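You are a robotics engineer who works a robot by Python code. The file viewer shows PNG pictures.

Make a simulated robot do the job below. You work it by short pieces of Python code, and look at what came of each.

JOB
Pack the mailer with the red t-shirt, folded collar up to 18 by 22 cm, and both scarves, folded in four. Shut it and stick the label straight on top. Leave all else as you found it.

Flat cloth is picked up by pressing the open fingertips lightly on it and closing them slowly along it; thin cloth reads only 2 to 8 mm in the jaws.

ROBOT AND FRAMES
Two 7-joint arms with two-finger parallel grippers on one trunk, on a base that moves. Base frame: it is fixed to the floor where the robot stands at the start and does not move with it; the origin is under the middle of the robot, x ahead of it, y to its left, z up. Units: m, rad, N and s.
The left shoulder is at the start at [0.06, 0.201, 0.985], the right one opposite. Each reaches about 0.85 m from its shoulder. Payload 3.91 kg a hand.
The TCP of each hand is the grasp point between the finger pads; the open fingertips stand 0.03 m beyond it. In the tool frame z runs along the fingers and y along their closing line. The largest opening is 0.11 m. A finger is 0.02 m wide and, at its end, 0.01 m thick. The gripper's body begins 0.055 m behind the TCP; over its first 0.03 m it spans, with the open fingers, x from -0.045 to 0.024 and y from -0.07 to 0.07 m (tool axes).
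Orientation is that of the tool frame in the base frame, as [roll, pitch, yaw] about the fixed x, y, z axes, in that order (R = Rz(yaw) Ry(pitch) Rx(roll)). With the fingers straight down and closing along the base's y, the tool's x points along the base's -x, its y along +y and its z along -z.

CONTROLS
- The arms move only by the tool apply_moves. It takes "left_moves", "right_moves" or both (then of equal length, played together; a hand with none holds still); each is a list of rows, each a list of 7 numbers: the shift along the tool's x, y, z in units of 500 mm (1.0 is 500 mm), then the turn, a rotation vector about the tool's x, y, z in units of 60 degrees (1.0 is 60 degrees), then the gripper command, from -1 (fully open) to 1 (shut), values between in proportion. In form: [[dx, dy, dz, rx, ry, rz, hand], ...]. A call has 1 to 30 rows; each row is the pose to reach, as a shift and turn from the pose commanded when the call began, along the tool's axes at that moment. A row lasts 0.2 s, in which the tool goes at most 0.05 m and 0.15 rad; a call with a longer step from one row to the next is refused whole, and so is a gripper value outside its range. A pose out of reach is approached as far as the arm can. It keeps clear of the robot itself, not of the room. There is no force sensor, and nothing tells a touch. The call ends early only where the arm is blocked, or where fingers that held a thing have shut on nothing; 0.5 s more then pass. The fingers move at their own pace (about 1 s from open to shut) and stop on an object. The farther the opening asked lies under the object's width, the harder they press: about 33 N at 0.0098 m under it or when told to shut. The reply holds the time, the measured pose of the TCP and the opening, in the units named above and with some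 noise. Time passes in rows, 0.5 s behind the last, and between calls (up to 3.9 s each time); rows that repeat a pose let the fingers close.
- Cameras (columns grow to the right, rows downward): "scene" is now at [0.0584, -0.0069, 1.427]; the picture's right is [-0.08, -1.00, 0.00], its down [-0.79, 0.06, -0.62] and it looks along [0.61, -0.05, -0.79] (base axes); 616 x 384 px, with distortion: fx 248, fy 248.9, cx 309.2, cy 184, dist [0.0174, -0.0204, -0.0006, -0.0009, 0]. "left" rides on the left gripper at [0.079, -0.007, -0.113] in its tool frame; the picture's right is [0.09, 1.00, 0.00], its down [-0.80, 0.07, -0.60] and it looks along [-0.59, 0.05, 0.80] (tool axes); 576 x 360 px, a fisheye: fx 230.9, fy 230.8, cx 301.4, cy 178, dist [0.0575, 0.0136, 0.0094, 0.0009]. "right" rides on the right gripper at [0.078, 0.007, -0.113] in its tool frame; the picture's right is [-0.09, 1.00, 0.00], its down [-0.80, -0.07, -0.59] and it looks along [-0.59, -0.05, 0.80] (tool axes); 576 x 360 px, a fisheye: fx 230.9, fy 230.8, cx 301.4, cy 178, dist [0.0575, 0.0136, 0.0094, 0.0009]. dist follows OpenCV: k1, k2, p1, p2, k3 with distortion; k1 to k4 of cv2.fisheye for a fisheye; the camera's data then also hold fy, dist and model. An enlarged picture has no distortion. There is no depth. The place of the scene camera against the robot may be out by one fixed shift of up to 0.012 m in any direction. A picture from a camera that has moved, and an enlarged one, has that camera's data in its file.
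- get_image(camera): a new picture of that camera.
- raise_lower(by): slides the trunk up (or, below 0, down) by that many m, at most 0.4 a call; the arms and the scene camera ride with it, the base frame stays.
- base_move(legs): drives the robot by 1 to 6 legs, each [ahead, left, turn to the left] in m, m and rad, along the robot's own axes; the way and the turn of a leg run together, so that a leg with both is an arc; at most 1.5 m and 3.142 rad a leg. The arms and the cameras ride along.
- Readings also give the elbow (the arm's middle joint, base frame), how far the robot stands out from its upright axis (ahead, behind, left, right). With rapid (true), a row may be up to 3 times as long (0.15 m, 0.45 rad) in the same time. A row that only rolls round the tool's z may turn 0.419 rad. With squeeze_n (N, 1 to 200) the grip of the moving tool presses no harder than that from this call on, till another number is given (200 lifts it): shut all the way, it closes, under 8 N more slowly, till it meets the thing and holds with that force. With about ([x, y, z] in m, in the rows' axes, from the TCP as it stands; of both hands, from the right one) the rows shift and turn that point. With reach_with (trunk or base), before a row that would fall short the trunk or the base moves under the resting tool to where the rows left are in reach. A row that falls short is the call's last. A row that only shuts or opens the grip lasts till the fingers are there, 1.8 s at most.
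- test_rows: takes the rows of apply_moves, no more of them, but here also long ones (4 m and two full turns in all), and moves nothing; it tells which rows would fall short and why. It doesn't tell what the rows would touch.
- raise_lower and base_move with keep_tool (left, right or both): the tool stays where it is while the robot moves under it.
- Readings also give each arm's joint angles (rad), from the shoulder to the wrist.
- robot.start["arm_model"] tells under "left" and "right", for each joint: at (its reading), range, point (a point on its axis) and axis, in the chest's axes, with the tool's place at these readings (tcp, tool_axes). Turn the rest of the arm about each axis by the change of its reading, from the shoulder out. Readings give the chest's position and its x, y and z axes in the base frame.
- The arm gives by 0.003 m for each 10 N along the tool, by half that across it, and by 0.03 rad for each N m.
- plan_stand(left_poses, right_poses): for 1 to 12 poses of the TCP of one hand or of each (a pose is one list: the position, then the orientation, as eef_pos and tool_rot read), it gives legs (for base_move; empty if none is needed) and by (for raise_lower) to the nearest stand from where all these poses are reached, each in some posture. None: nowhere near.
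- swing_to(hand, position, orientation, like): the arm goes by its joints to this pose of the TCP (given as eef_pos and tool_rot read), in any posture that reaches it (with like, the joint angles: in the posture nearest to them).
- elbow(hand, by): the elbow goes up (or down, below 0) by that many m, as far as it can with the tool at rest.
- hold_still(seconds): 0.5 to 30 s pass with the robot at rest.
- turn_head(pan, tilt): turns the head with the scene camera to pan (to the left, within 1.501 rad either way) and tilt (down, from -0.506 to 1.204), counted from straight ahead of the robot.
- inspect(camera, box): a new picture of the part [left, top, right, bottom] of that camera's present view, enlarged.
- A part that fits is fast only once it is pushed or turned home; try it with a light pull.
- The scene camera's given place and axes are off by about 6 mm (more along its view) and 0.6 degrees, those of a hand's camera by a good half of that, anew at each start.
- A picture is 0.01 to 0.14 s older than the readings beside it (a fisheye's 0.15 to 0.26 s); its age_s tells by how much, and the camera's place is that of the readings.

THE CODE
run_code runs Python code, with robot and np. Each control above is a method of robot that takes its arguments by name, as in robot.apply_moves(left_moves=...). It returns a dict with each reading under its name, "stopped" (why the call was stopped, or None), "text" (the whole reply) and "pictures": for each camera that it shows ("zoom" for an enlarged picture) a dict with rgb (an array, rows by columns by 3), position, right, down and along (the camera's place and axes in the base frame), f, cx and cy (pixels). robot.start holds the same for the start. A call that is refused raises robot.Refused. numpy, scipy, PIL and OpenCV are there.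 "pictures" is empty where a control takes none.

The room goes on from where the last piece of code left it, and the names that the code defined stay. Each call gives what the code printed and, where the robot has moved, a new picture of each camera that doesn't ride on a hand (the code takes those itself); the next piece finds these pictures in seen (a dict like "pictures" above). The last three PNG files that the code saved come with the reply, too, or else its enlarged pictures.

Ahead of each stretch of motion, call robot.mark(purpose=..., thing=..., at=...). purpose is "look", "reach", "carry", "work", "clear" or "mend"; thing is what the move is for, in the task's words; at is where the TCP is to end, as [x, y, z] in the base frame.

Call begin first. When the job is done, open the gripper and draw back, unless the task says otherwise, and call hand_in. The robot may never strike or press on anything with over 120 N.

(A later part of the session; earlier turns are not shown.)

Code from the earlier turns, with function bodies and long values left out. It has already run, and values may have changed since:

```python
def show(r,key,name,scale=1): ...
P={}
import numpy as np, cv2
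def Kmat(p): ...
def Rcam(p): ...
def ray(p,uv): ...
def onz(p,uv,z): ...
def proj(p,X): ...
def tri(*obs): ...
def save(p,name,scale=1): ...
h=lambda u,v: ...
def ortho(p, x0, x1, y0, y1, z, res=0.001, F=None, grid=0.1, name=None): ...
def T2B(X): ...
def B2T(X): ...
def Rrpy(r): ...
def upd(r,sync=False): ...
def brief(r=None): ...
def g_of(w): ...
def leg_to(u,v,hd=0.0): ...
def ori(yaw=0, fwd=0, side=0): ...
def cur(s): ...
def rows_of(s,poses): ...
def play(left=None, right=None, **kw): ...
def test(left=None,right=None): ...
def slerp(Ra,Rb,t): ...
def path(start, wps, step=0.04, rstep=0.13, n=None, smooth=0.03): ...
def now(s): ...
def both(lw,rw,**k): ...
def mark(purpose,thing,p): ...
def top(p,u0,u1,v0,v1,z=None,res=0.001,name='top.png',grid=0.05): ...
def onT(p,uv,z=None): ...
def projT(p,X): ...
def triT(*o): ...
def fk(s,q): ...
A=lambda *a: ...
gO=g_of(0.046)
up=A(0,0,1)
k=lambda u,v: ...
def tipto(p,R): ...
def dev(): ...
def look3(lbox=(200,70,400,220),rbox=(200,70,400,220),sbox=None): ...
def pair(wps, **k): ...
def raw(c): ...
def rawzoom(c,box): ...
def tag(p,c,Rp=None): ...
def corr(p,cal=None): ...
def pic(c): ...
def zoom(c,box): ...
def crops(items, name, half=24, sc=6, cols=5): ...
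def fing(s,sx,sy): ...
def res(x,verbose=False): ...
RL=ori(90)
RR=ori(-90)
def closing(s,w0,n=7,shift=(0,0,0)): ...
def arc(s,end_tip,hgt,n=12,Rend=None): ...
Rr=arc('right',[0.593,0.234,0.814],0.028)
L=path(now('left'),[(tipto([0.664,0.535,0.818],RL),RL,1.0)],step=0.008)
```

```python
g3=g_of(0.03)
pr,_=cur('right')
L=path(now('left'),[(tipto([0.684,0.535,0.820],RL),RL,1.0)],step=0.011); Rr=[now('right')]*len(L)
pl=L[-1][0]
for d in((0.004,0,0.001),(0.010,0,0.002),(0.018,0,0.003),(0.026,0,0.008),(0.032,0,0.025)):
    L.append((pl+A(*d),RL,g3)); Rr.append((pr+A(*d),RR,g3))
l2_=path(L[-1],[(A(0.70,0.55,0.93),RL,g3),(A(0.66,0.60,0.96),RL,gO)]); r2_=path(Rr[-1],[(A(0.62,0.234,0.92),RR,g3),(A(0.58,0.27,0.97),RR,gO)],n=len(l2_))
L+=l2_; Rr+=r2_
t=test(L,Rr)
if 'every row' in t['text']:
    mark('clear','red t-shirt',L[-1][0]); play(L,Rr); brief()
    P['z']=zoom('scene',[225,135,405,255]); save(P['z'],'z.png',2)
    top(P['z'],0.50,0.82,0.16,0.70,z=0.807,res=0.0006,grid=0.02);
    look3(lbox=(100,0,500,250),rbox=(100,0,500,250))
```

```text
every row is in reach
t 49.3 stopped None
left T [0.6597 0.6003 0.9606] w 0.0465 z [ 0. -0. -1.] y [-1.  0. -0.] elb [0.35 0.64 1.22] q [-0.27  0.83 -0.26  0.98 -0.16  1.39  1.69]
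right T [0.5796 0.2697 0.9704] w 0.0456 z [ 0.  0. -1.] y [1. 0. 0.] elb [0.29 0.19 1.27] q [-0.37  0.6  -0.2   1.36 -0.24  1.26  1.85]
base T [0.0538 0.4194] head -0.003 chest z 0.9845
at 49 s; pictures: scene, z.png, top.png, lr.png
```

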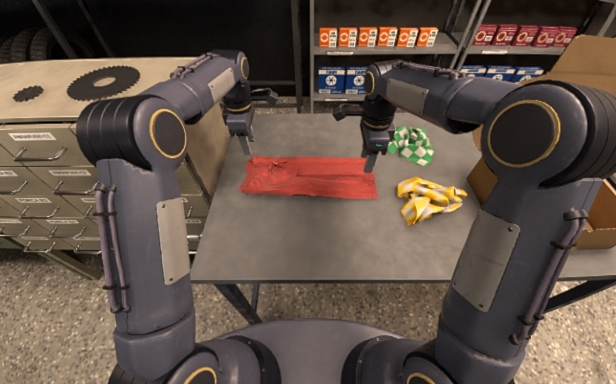

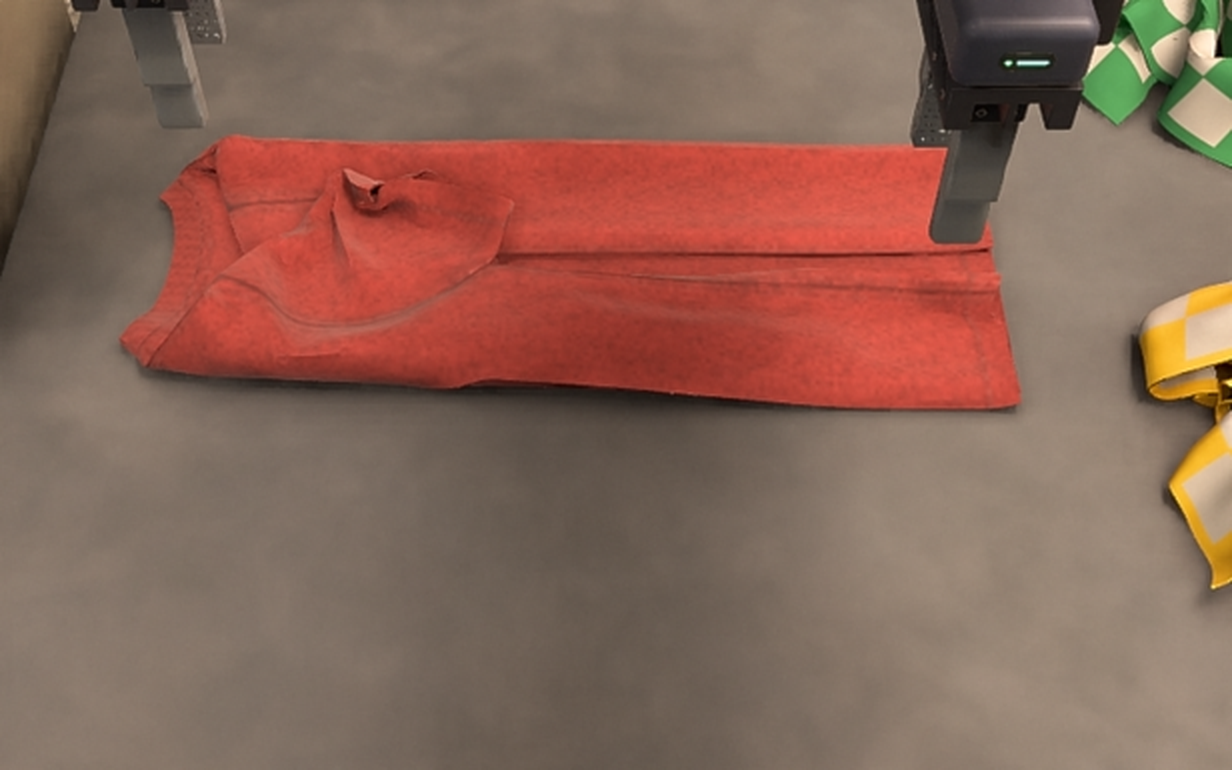

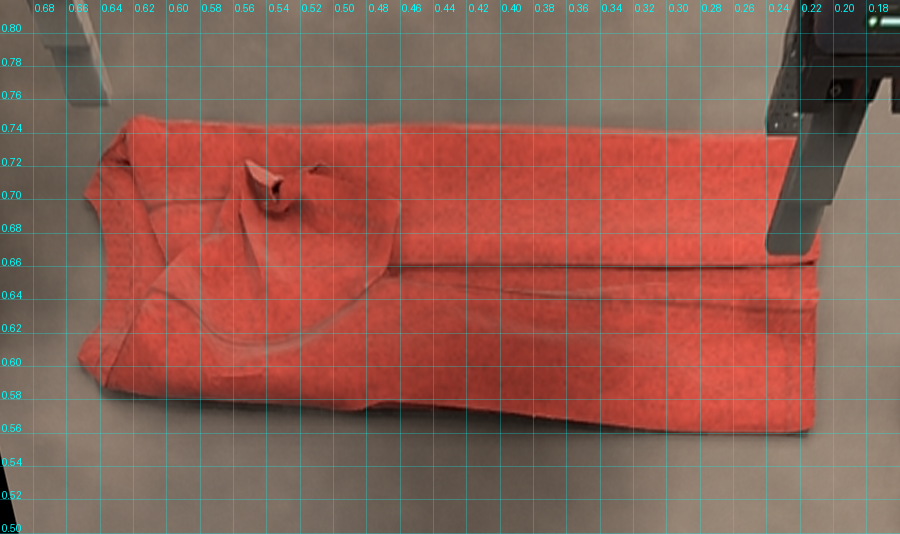

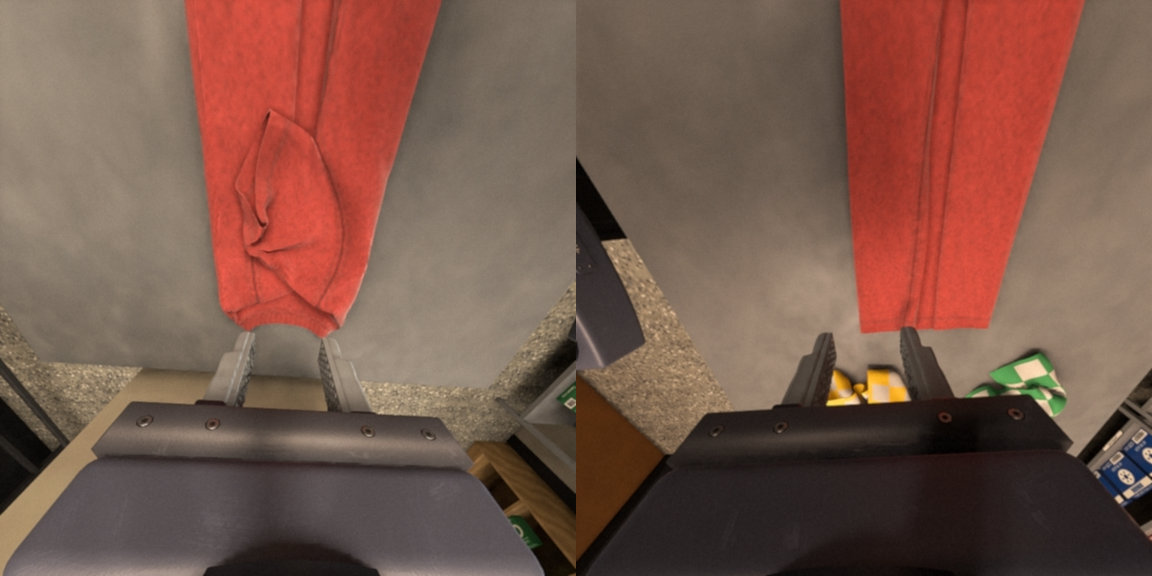

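```python
p=zoom('right',[215,20,435,160]); 
a=top(p,0.54,0.78,0.18,0.36,z=0.807,res=0.0004,grid=0.02,name=None)
p=zoom('left',[200,20,400,160]); 
b=top(p,0.54,0.78,0.44,0.68,z=0.809,res=0.0004,grid=0.02,name=None)
save(np.hstack([b,a]),'top.png')
print('base corner', [onT(corr(P['l4']),[(540/1.5,95/1.5),(537/1.5,70/1.5),(600/1.5,108/1.5)],z_) for z_ in (0.2,0.3)])
print('chest front', [onT(corr(P['l4']),[(603/1.5,150/1.5),(603/1.5,60/1.5)],z_) for z_ in (0.8,0.9)])
```

```text
base corner [array([[0.2385, 0.6455, 0.2   ],
       [0.2589, 0.5732, 0.2   ],
       [0.0503, 0.6519, 0.2   ]]), array([[0.2504, 0.6345, 0.3   ],
       [0.2689, 0.5689, 0.3   ],
       [0.0795, 0.6404, 0.3   ]])]
chest front [array([[0.2067, 0.6402, 0.8   ],
       [0.2354, 0.5185, 0.8   ]]), array([[0.2398, 0.6169, 0.9   ],
       [0.2626, 0.52  , 0.9   ]])]
at 49 s; pictures: top.png
```

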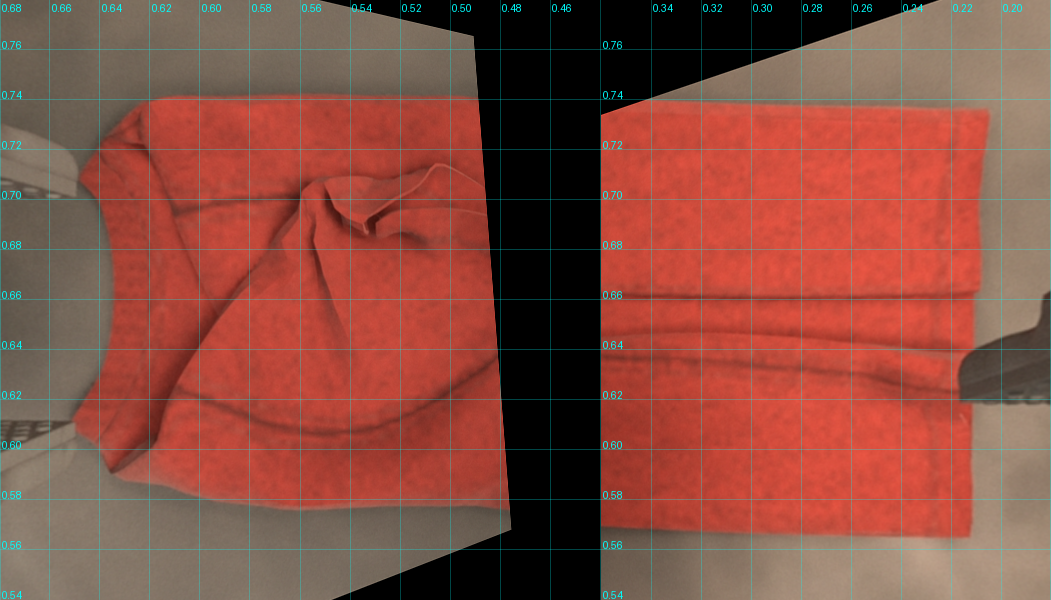

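```python
mark('reach','red t-shirt',[0.651,0.238,0.83])
upd(robot.base_move(legs=[leg_to(0.06,0.335)]),True); brief()
RL=ori(0); g40=g_of(0.04)
tl=A(0.651,0.238,0.800)
L,Rr=both([(A(0.655,0.40,0.94),ori(45),g40),(A(0.651,0.26,0.895),RL,g40),(tipto(tl+0.03*up,RL),RL,g40)],
          [(A(0.53,0.07,0.98),ori(-45),gO),(A(0.50,0.01,0.98),ori(0),gO)])
t=test(L,Rr)
if 'every row' in t['text']:
    play(L,Rr); brief()
    p=zoom('left',[170,0,430,200]); save(p,'z.png',1.5)
    top(p,0.54,0.72,0.16,0.36,z=0.807,res=0.0003,grid=0.02)
```

```text
t 50.8 stopped None
left T [0.6656 0.5148 0.9608] w 0.0465 z [ 0. -0. -1.] y [-1.  0. -0.] elb [0.36 0.55 1.22] q [-0.27  0.82 -0.26  0.98 -0.16  1.39  1.69]
right T [0.5864 0.1847 0.9704] w 0.0456 z [ 0.  0. -1.] y [1. 0. 0.] elb [0.3  0.1  1.27] q [-0.37  0.6  -0.2   1.36 -0.24  1.26  1.84]
base T [0.061  0.3325] head 0.0 chest z 0.9844
every row is in reach
t 54.7 stopped None
left T [0.6513 0.2382 0.8601] w 0.0406 z [-0.  0. -1.] y [-0.  1.  0.] elb [0.4  0.42 1.13] q [-0.51  1.29  0.05  0.67 -0.36  1.38  0.64]
right T [0.5    0.0101 0.9797] w 0.0456 z [-0.  0. -1.] y [0. 1. 0.] elb [0.2  0.01 1.29] q [ 0.08  0.25 -0.05  1.63 -0.35  1.23 -0.01]
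base T [0.061  0.3325] head 0.0 chest z 0.9844
at 55 s; pictures: scene, z.png, top.png
```

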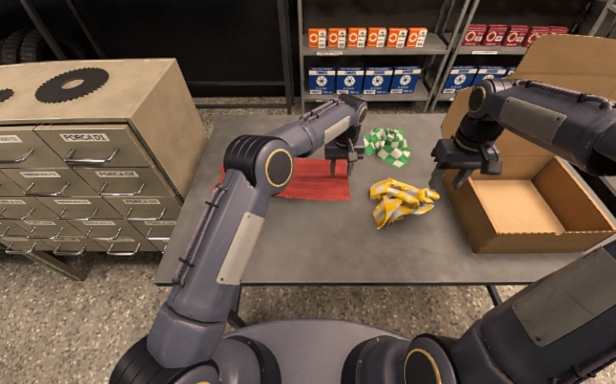

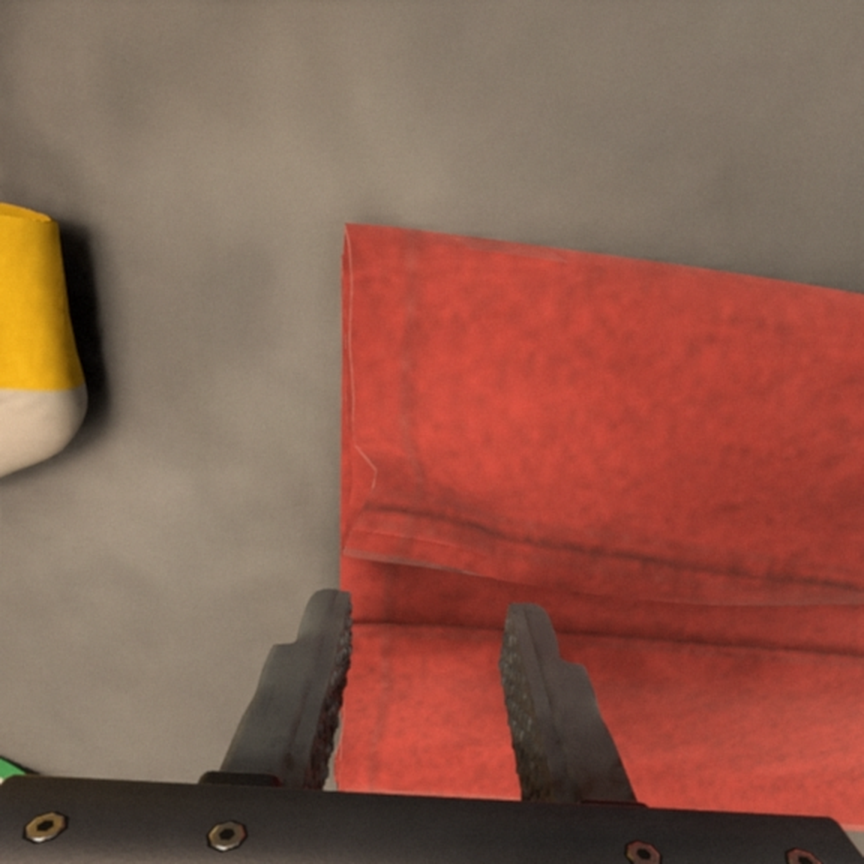

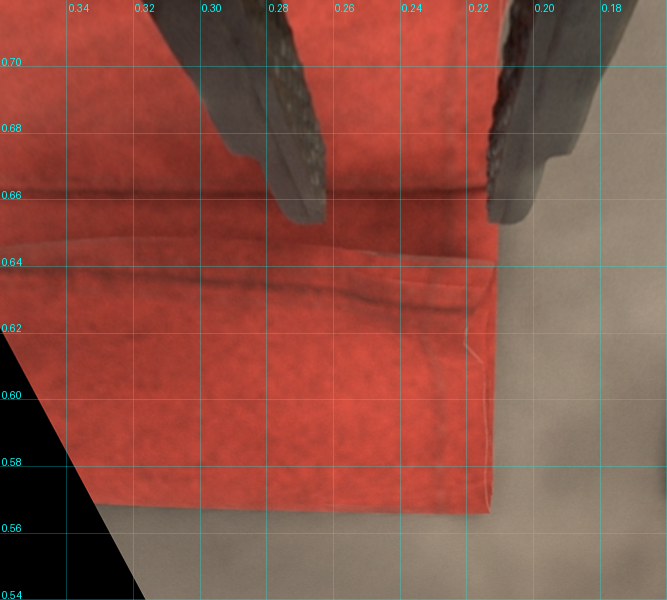

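```python
tl=A(0.652,0.239,0.7995)
L=[(tipto(tl+zz*up,RL),RL,g40) for zz in(0.012,0.003,0.0,0.0)]
p0=L[-1][0]; n=8; sh=A(0,0.015,0)
L+=[(p0+sh*(i-1)/n,RL,g_of(0.04*(1-i/n))) for i in range(1,n+1)]+[(p0+sh,RL,1.0)]*2
play(L); dev()
save(zoom('left',[170,0,430,200]),'z.png',1.5)
save(zoom('scene',[280,130,390,215]),'z2.png',1.5)
```

```text
left meas-cmd mm [ 0.6 -1.7  3.6] tip z 0.8031 w 0.0034
right meas-cmd mm [-0.6  0.1 -0.2] tip z 0.9498 w 0.0456
at 58 s; pictures: scene, z.png, z2.png
```

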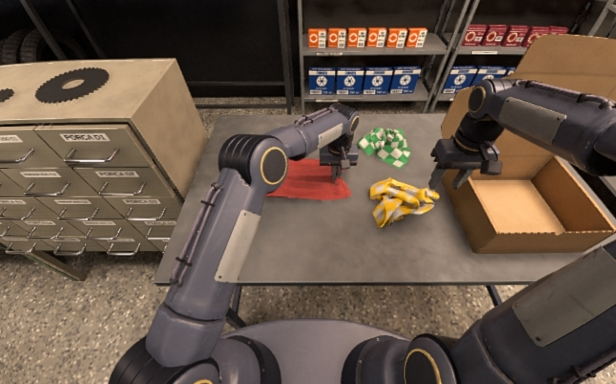

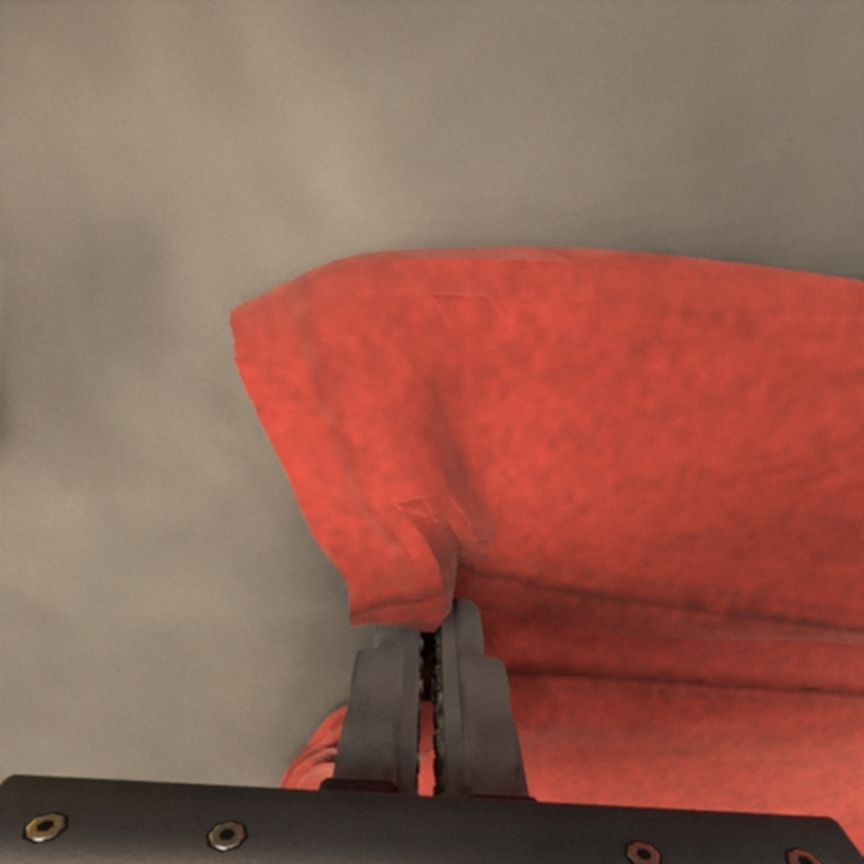

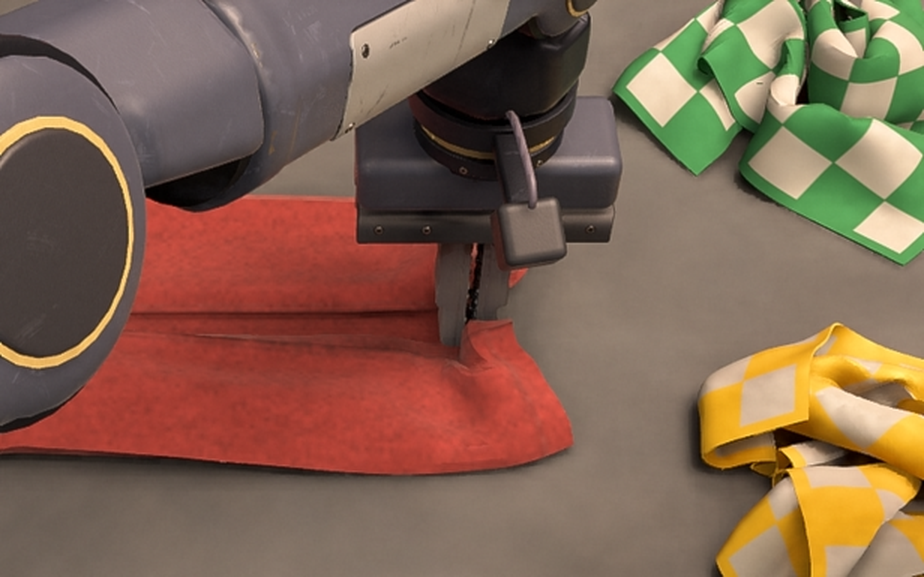

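```python
L=path(now('left'),[(tipto([0.652,0.265,0.85],RL),RL,1),(tipto([0.653,0.32,0.888],RL),RL,1),(tipto([0.655,0.42,0.895],RL),RL,1)],step=0.025,smooth=0.02)
mark('work','red t-shirt',tipto([0.66,0.608,0.835],RL))
play(L); dev()
save(zoom('left',[130,0,470,220]),'z.png',1.5)
save(zoom('scene',[215,115,365,215]),'z2.png',1.5)
save(pic('right'),'z3.png',2)
```

```text
left meas-cmd mm [-0.2  0.1  0.2] tip z 0.8952 w 0.0034
right meas-cmd mm [-0.4  0.5 -0.1] tip z 0.9499 w 0.0456
at 61 s; pictures: scene, z.png, z2.png, z3.png
```

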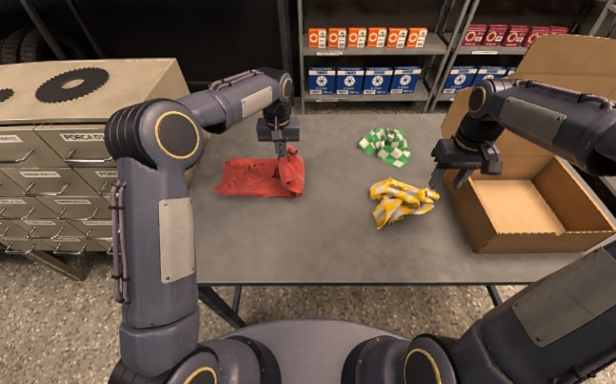

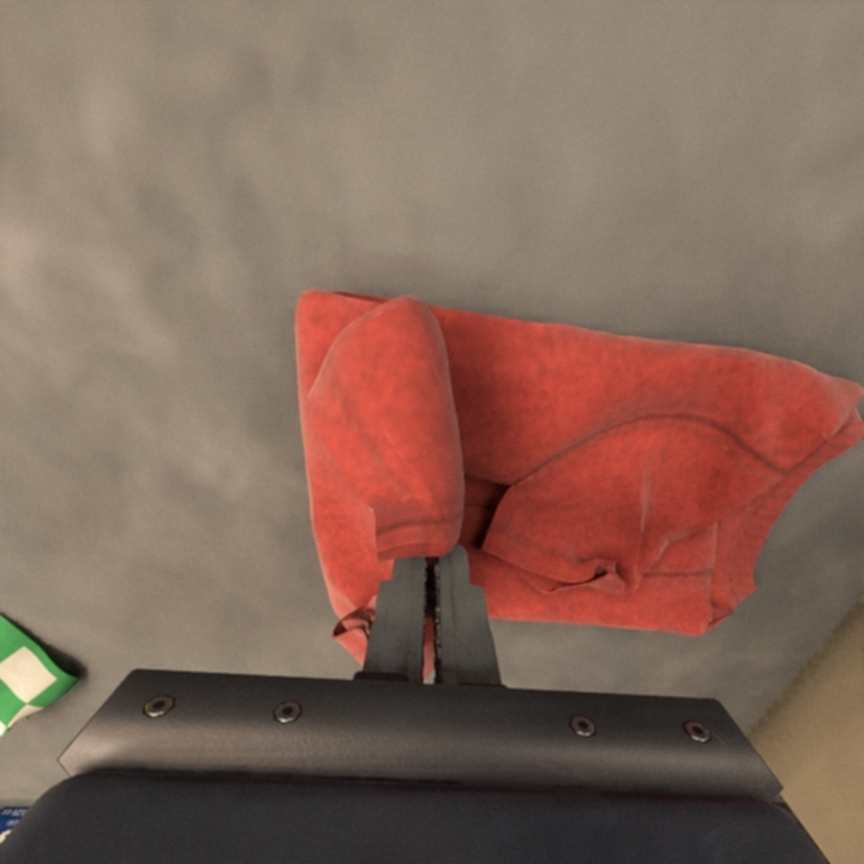

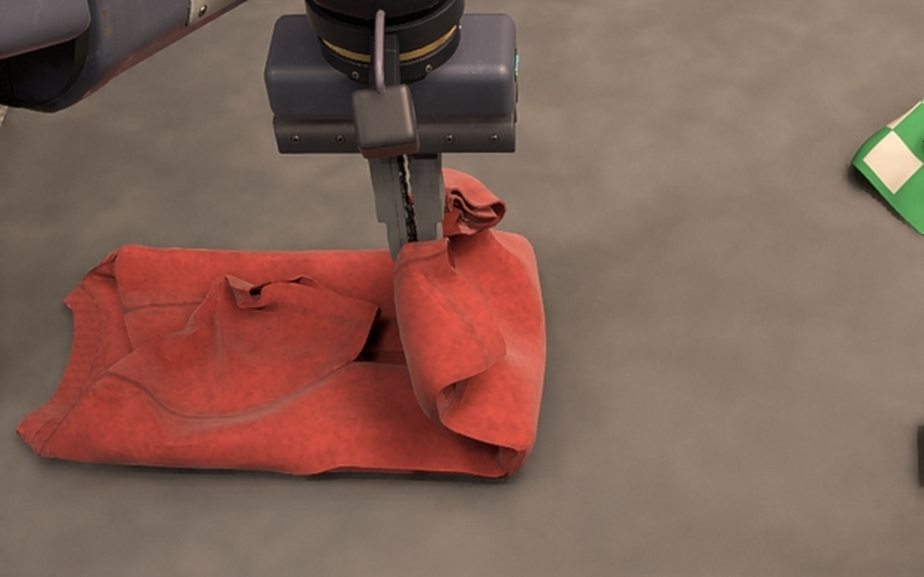

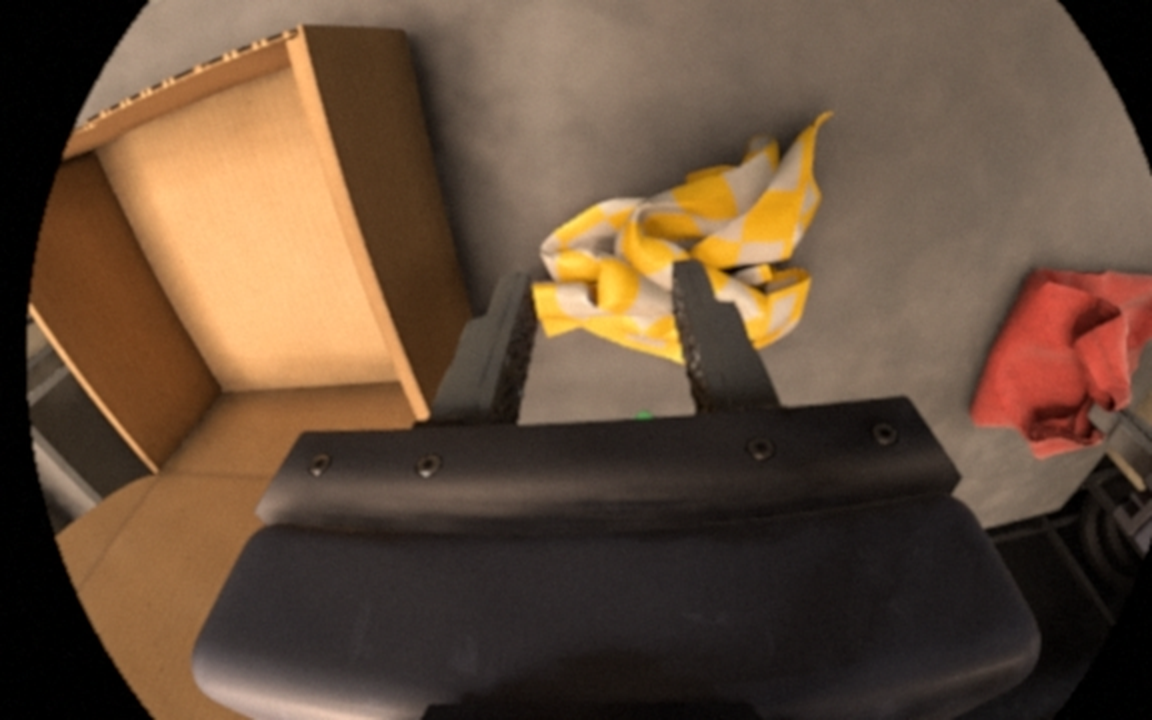

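```python
R1=ori(0,0,-10)
L=path(now('left'),[(tipto([0.657,0.50,0.89],ori(0,0,-8)),ori(0,0,-8),1),(tipto([0.659,0.575,0.865],R1),R1,1),(tipto([0.66,0.60,0.842],ori(0,0,-6)),ori(0,0,-6),1)],step=0.022,smooth=0.02)
play(L); dev(); brief()
p=zoom('left',[130,0,470,220]); save(p,'z.png',1.5)
P['z']=zoom('scene',[205,125,325,215]); save(P['z'],'z2.png',1.5)
a=top(P['z'],0.52,0.80,0.38,0.72,z=0.815,res=0.0006,grid=0.02,name=None); b=top(p,0.52,0.80,0.38,0.72,z=0.815,res=0.0006,grid=0.02,name=None)
save(np.hstack([a,b]),'top.png')
```

```text
left meas-cmd mm [0.3 0.2 0.3] tip z 0.8423 w 0.0034
right meas-cmd mm [-0.4  1.   0. ] tip z 0.95 w 0.0456
t 64.3 stopped None
left T [0.6603 0.6033 0.8721] w 0.0034 z [ 0.   -0.11 -0.99] y [ 0.    0.99 -0.11] elb [0.37 0.64 1.19] q [ 0.12  0.83  0.06  1.1  -0.3   1.2   0.02]
right T [0.4996 0.011  0.98  ] w 0.0456 z [-0.  0. -1.] y [0. 1. 0.] elb [0.2  0.01 1.29] q [ 0.08  0.25 -0.05  1.63 -0.35  1.23 -0.01]
base T [0.061  0.3325] head 0.0 chest z 0.9842
at 64 s; pictures: scene, z.png, z2.png, top.png
```

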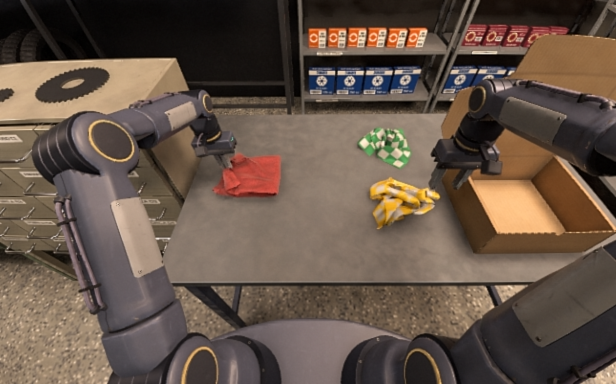

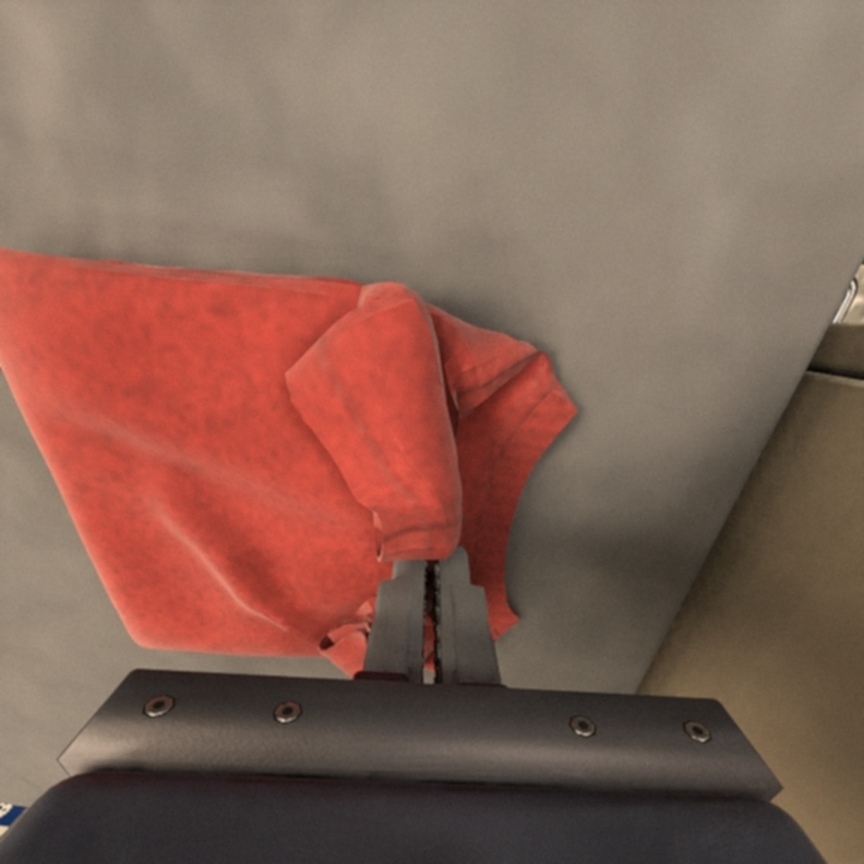

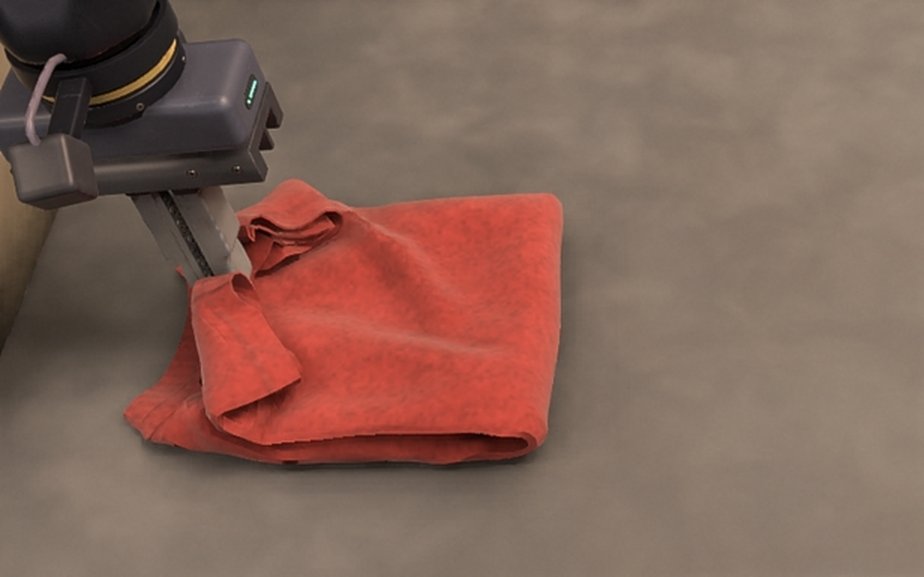

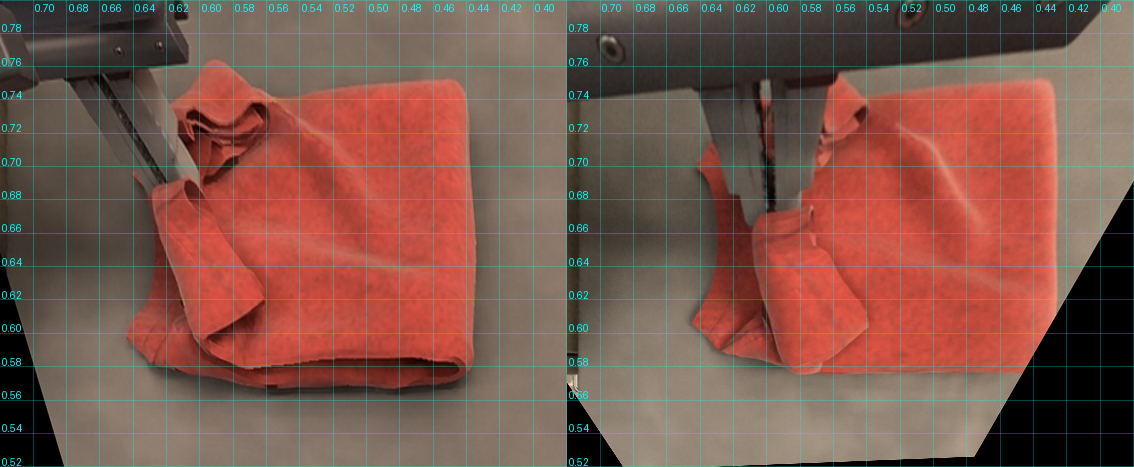

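```python
g26=g_of(0.026)
seq=[(0.602,0.838,-4),(0.606,0.836,-2),(0.612,0.834,0),(0.624,0.833,3),(0.638,0.833,7),(0.652,0.835,11),(0.662,0.845,14),(0.664,0.865,14)]
L=[(tipto([0.66,v,z],ori(0,0,s)),ori(0,0,s),g26) for v,z,s in seq]
L+=path(L[-1],[(A(0.655,0.635,0.94),ori(0,0,8),g26),(A(0.63,0.60,0.98),ori(0),gO)])
mark('clear','red t-shirt',L[-1][0])
play(L); brief()
p=zoom('left',[130,0,470,220]); save(p,'z.png',1.5)
P['z']=zoom('scene',[205,125,325,215]); save(P['z'],'z2.png',1.5)
a=top(P['z'],0.52,0.80,0.38,0.72,z=0.815,res=0.0006,grid=0.02,name=None); b=top(p,0.52,0.80,0.38,0.72,z=0.815,res=0.0006,grid=0.02,name=None)
save(np.hstack([a,b]),'top.png')
```

```text
t 67.0 stopped None
left T [0.6294 0.5999 0.9798] w 0.0454 z [ 0.01  0.   -1.  ] y [0. 1. 0.] elb [0.32 0.62 1.24] q [-0.03  0.64 -0.01  1.13 -0.35  1.39  0.08]
right T [0.4996 0.0109 0.98  ] w 0.0456 z [-0.  0. -1.] y [0. 1. 0.] elb [0.2  0.01 1.29] q [ 0.08  0.25 -0.05  1.63 -0.35  1.23 -0.01]
base T [0.061  0.3325] head 0.0 chest z 0.9842
at 67 s; pictures: scene, z.png, z2.png, top.png
```

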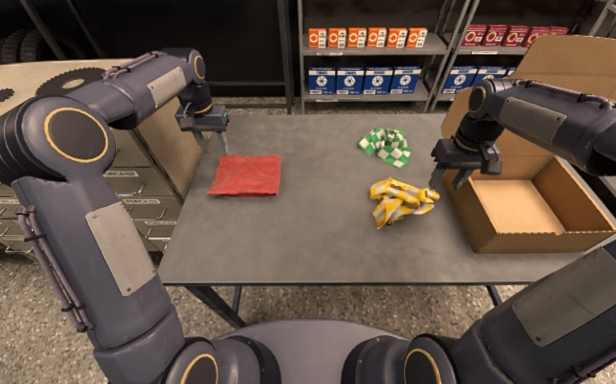

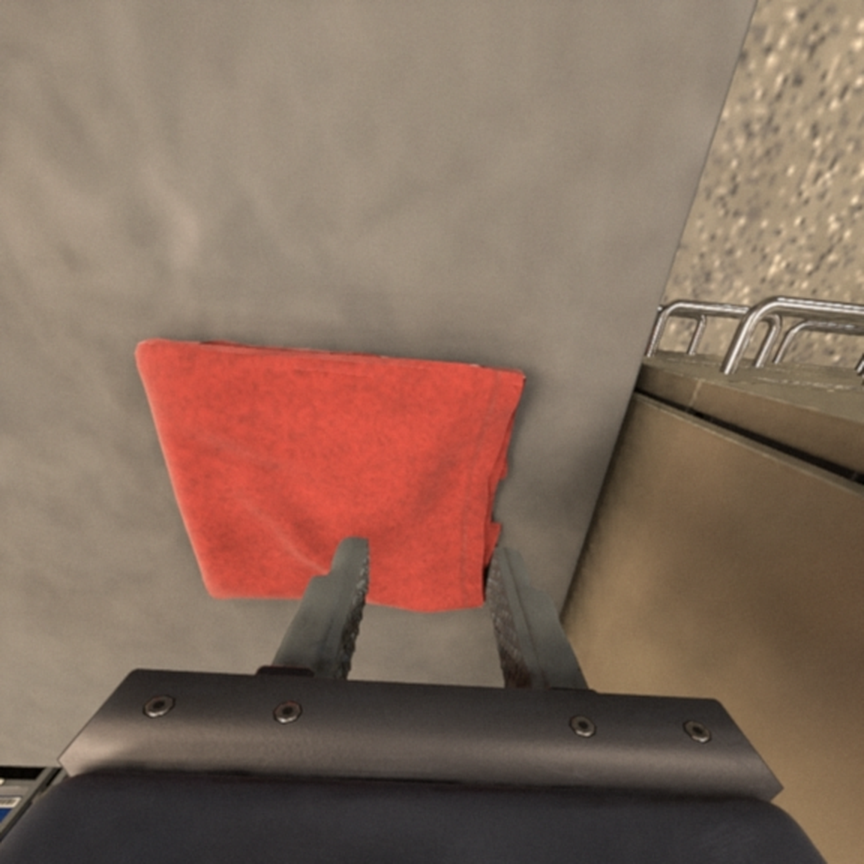

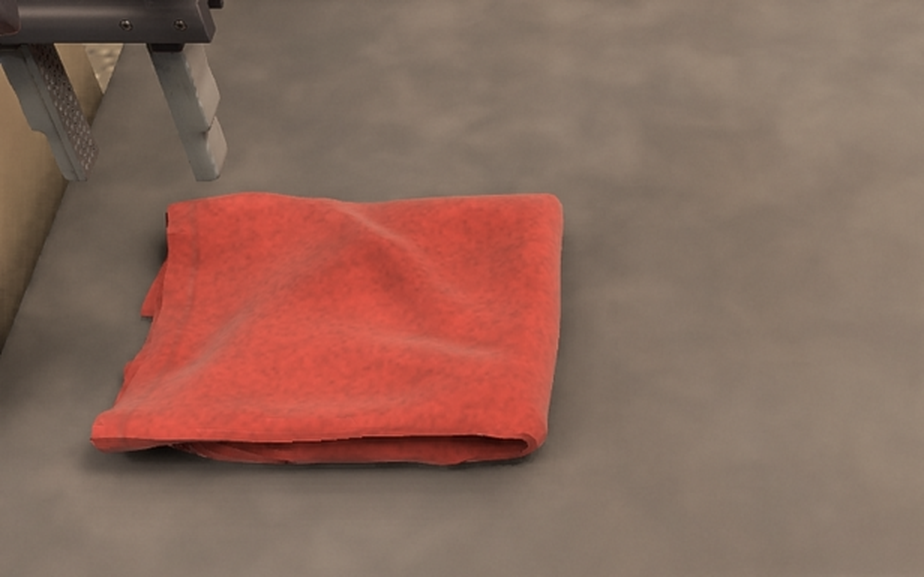

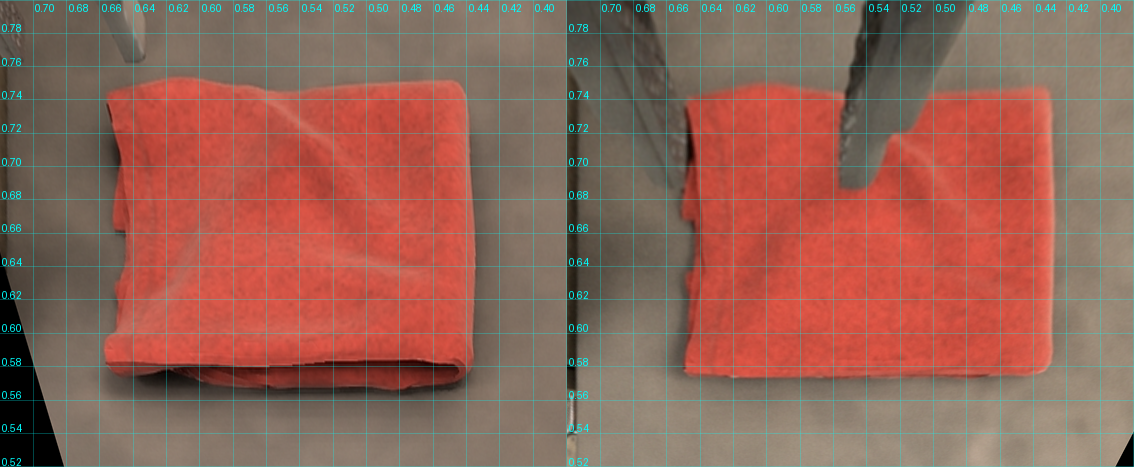

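```python
def pinpose(pin,R,w,sy):
    # TCP such that the inner tip edge of the finger on side sy (tool y) is at pin
    return np.array(pin,float)-R@A(0,sy*w/2,0.03)
pin=A(0.659,0.473,0.806); Rg=ori(0,0,5); g60=g_of(0.06)
L,Rr=both([(A(0.50,0.58,1.01),ori(0),gO),(A(0.44,0.56,1.01),ori(0),gO)],
          [(A(0.60,0.30,0.96),ori(0,0,3),g60),(pinpose(pin+A(0,-0.01,0.085),Rg,0.06,1),Rg,g60),(pinpose(pin+0.04*up,Rg,0.06,1),Rg,g60)],step=0.045)
for zz in(0.02,0.008,0.002,0.0): Rr.append((pinpose(pin+zz*up,Rg,0.06,1),Rg,g60))
t=test(L,Rr)
if 'every row' in t['text']:
    mark('reach','red t-shirt',Rr[-1][0]); play(L,Rr); dev(); brief()
    save(zoom('right',[170,0,430,200]),'z.png',1.5)
    save(zoom('scene',[205,125,325,215]),'z2.png',1.5)
```

```text
every row is in reach
left meas-cmd mm [-0.1  0.3 -1. ] tip z 0.979 w 0.0454
right meas-cmd mm [-0.5  2.1  2.4] tip z 0.8058 w 0.0605
t 71.0 stopped None
left T [0.4399 0.5603 1.009 ] w 0.0454 z [ 0.  0. -1.] y [0. 1. 0.] elb [0.15 0.65 1.3 ] q [-0.16  0.1   0.03  1.84 -0.37  1.28  0.3 ]
right T [0.6585 0.4426 0.8357] w 0.0605 z [ 0.    0.09 -1.  ] y [-0.    1.    0.09] elb [0.41 0.24 1.12] q [-0.47  1.32  0.07  0.68 -0.31  1.28  0.61]
base T [0.061  0.3325] head 0.0 chest z 0.9843
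at 71 s; pictures: scene, z.png, z2.png
```

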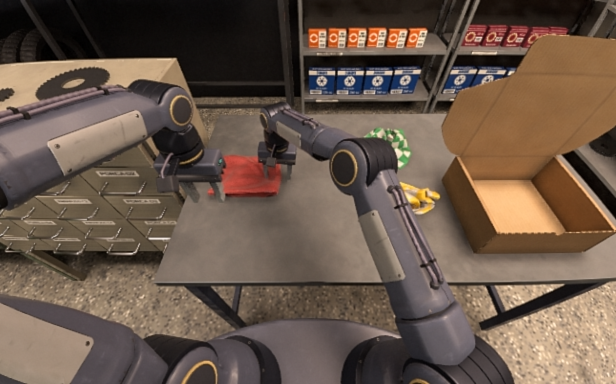

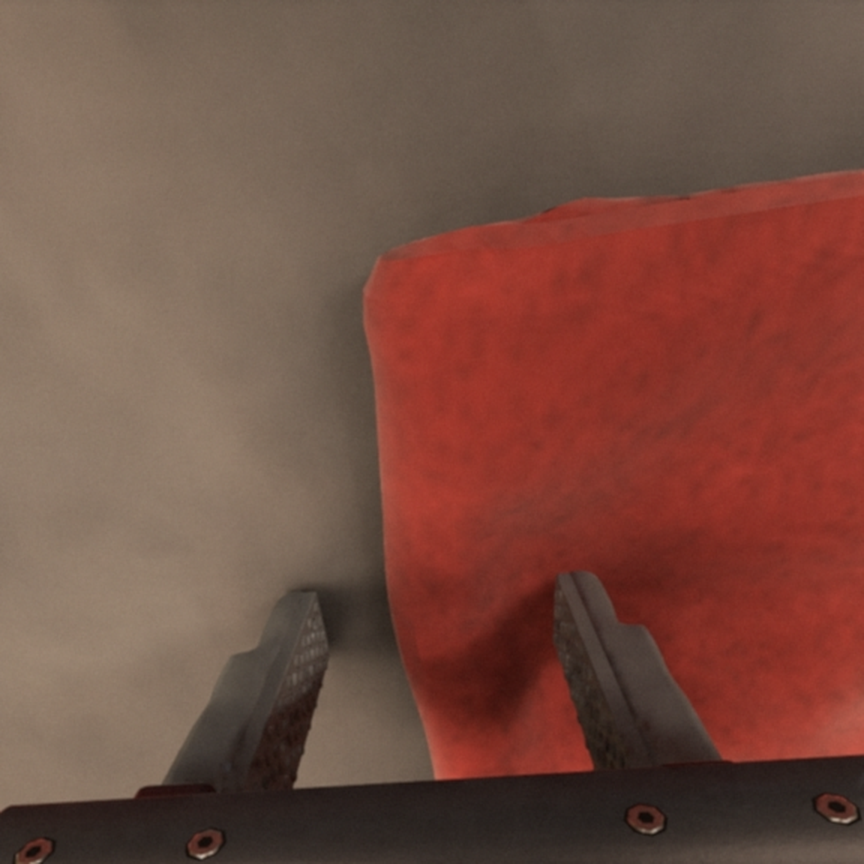

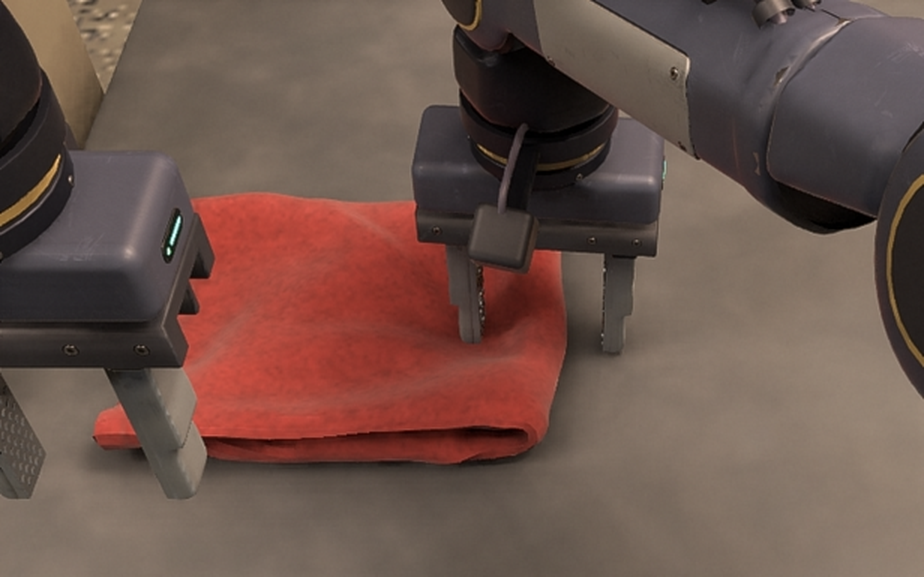

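```python
Rr=[]
ws=[0.054,0.048,0.042,0.036,0.030,0.024,0.018,0.012,0.006,0.0,0.0,0.0]
wprev=0.06
for w in ws:
    wp=max(wprev,0.015); tau=min(np.degrees(np.arcsin(0.0058/wp)),20); R=ori(0,0,tau)
    Rr.append((pinpose(pin,R,wp,1),R,g_of(w))); wprev=w
play(None,Rr); dev(); brief()
save(zoom('right',[170,0,430,200]),'z.png',1.5)
save(zoom('scene',[205,125,325,215]),'z2.png',1.5)
```

```text
left meas-cmd mm [-0.3 -0.5 -0.3] tip z 0.9797 w 0.0454
right meas-cmd mm [-0.   1.   2.8] tip z 0.8063 w 0.007
t 78.7 stopped None
left T [0.4397 0.5595 1.0097] w 0.0454 z [ 0.  0. -1.] y [0. 1. 0.] elb [0.15 0.65 1.3 ] q [-0.16  0.1   0.03  1.84 -0.37  1.28  0.3 ]
right T [0.659  0.4567 0.8344] w 0.007 z [ 0.    0.35 -0.94] y [-0.    0.94  0.35] elb [0.42 0.2  1.12] q [-0.36  1.25  0.19  0.83 -0.2   1.06  0.52]
base T [0.061  0.3325] head 0.0 chest z 0.9843
at 80 s; pictures: scene, z.png, z2.png
```

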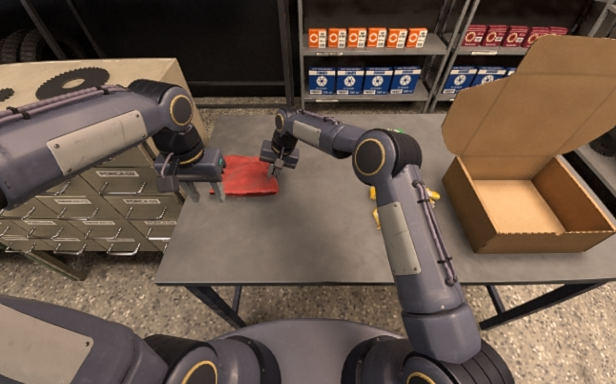

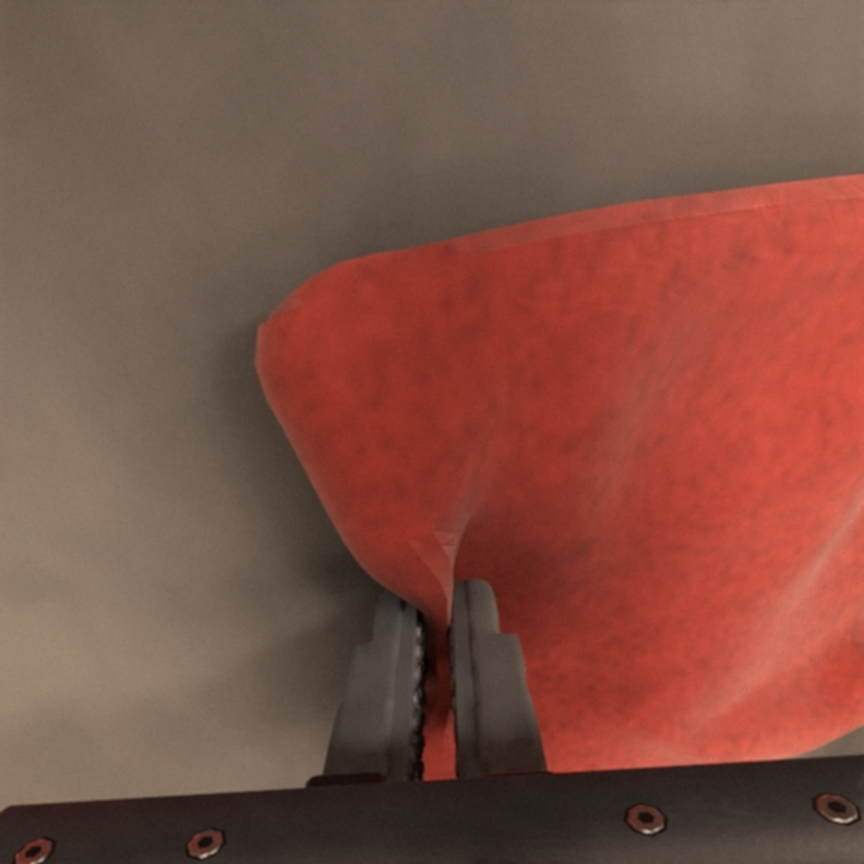

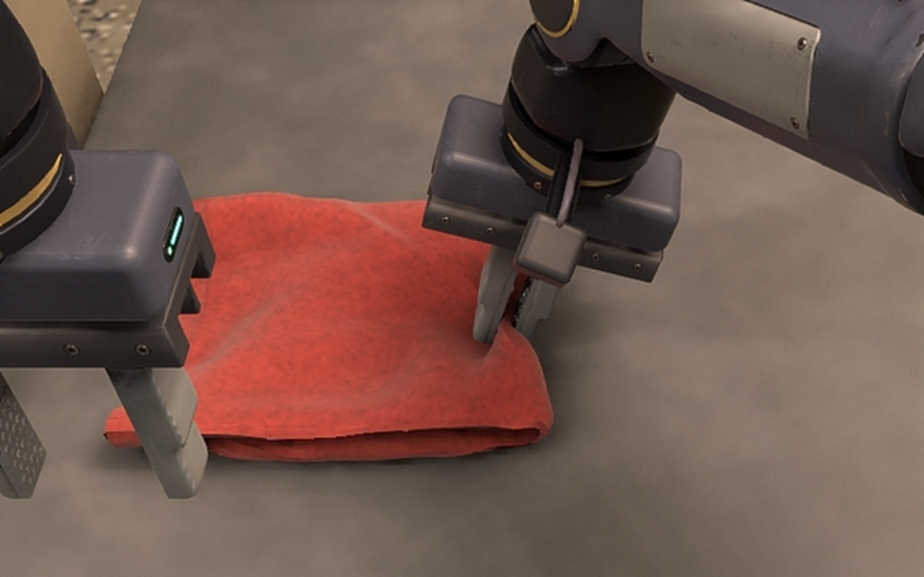

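```python
def tp(u,v,z,R,g=1.0): return (tipto([u,v,z],R),R,g)
Rr=path(now('right'),[tp(0.657,0.475,0.87,ori(0,0,20)),tp(0.645,0.475,0.97,ori(0,3,12)),tp(0.61,0.44,1.06,ori(0,3,4)),tp(0.53,0.28,1.14,ori(0))],step=0.03)
t=test(None,Rr)
if 'every row' in t['text']:
    mark('carry','red t-shirt',[0.53,-0.17,0.87]); play(None,Rr); brief()
    save(pic('left'),'z.png',2)
    save(zoom('scene',[260,60,460,260]),'z2.png',1.5)
    save(pic('right'),'z3.png',2)
```

```text
every row is in reach
t 85.5 stopped None
left T [0.4398 0.5594 1.0096] w 0.0454 z [ 0.  0. -1.] y [0. 1. 0.] elb [0.15 0.65 1.3 ] q [-0.16  0.1   0.03  1.84 -0.37  1.28  0.3 ]
right T [0.5295 0.2807 1.1703] w 0.0062 z [ 0.  0. -1.] y [0. 1. 0.] elb [0.27 0.12 1.29] q [-0.55  0.56  0.07  0.91 -0.34  1.86  0.55]
base T [0.061  0.3325] head 0.0 chest z 0.9842
at 86 s; pictures: scene, z.png, z2.png, z3.png
```

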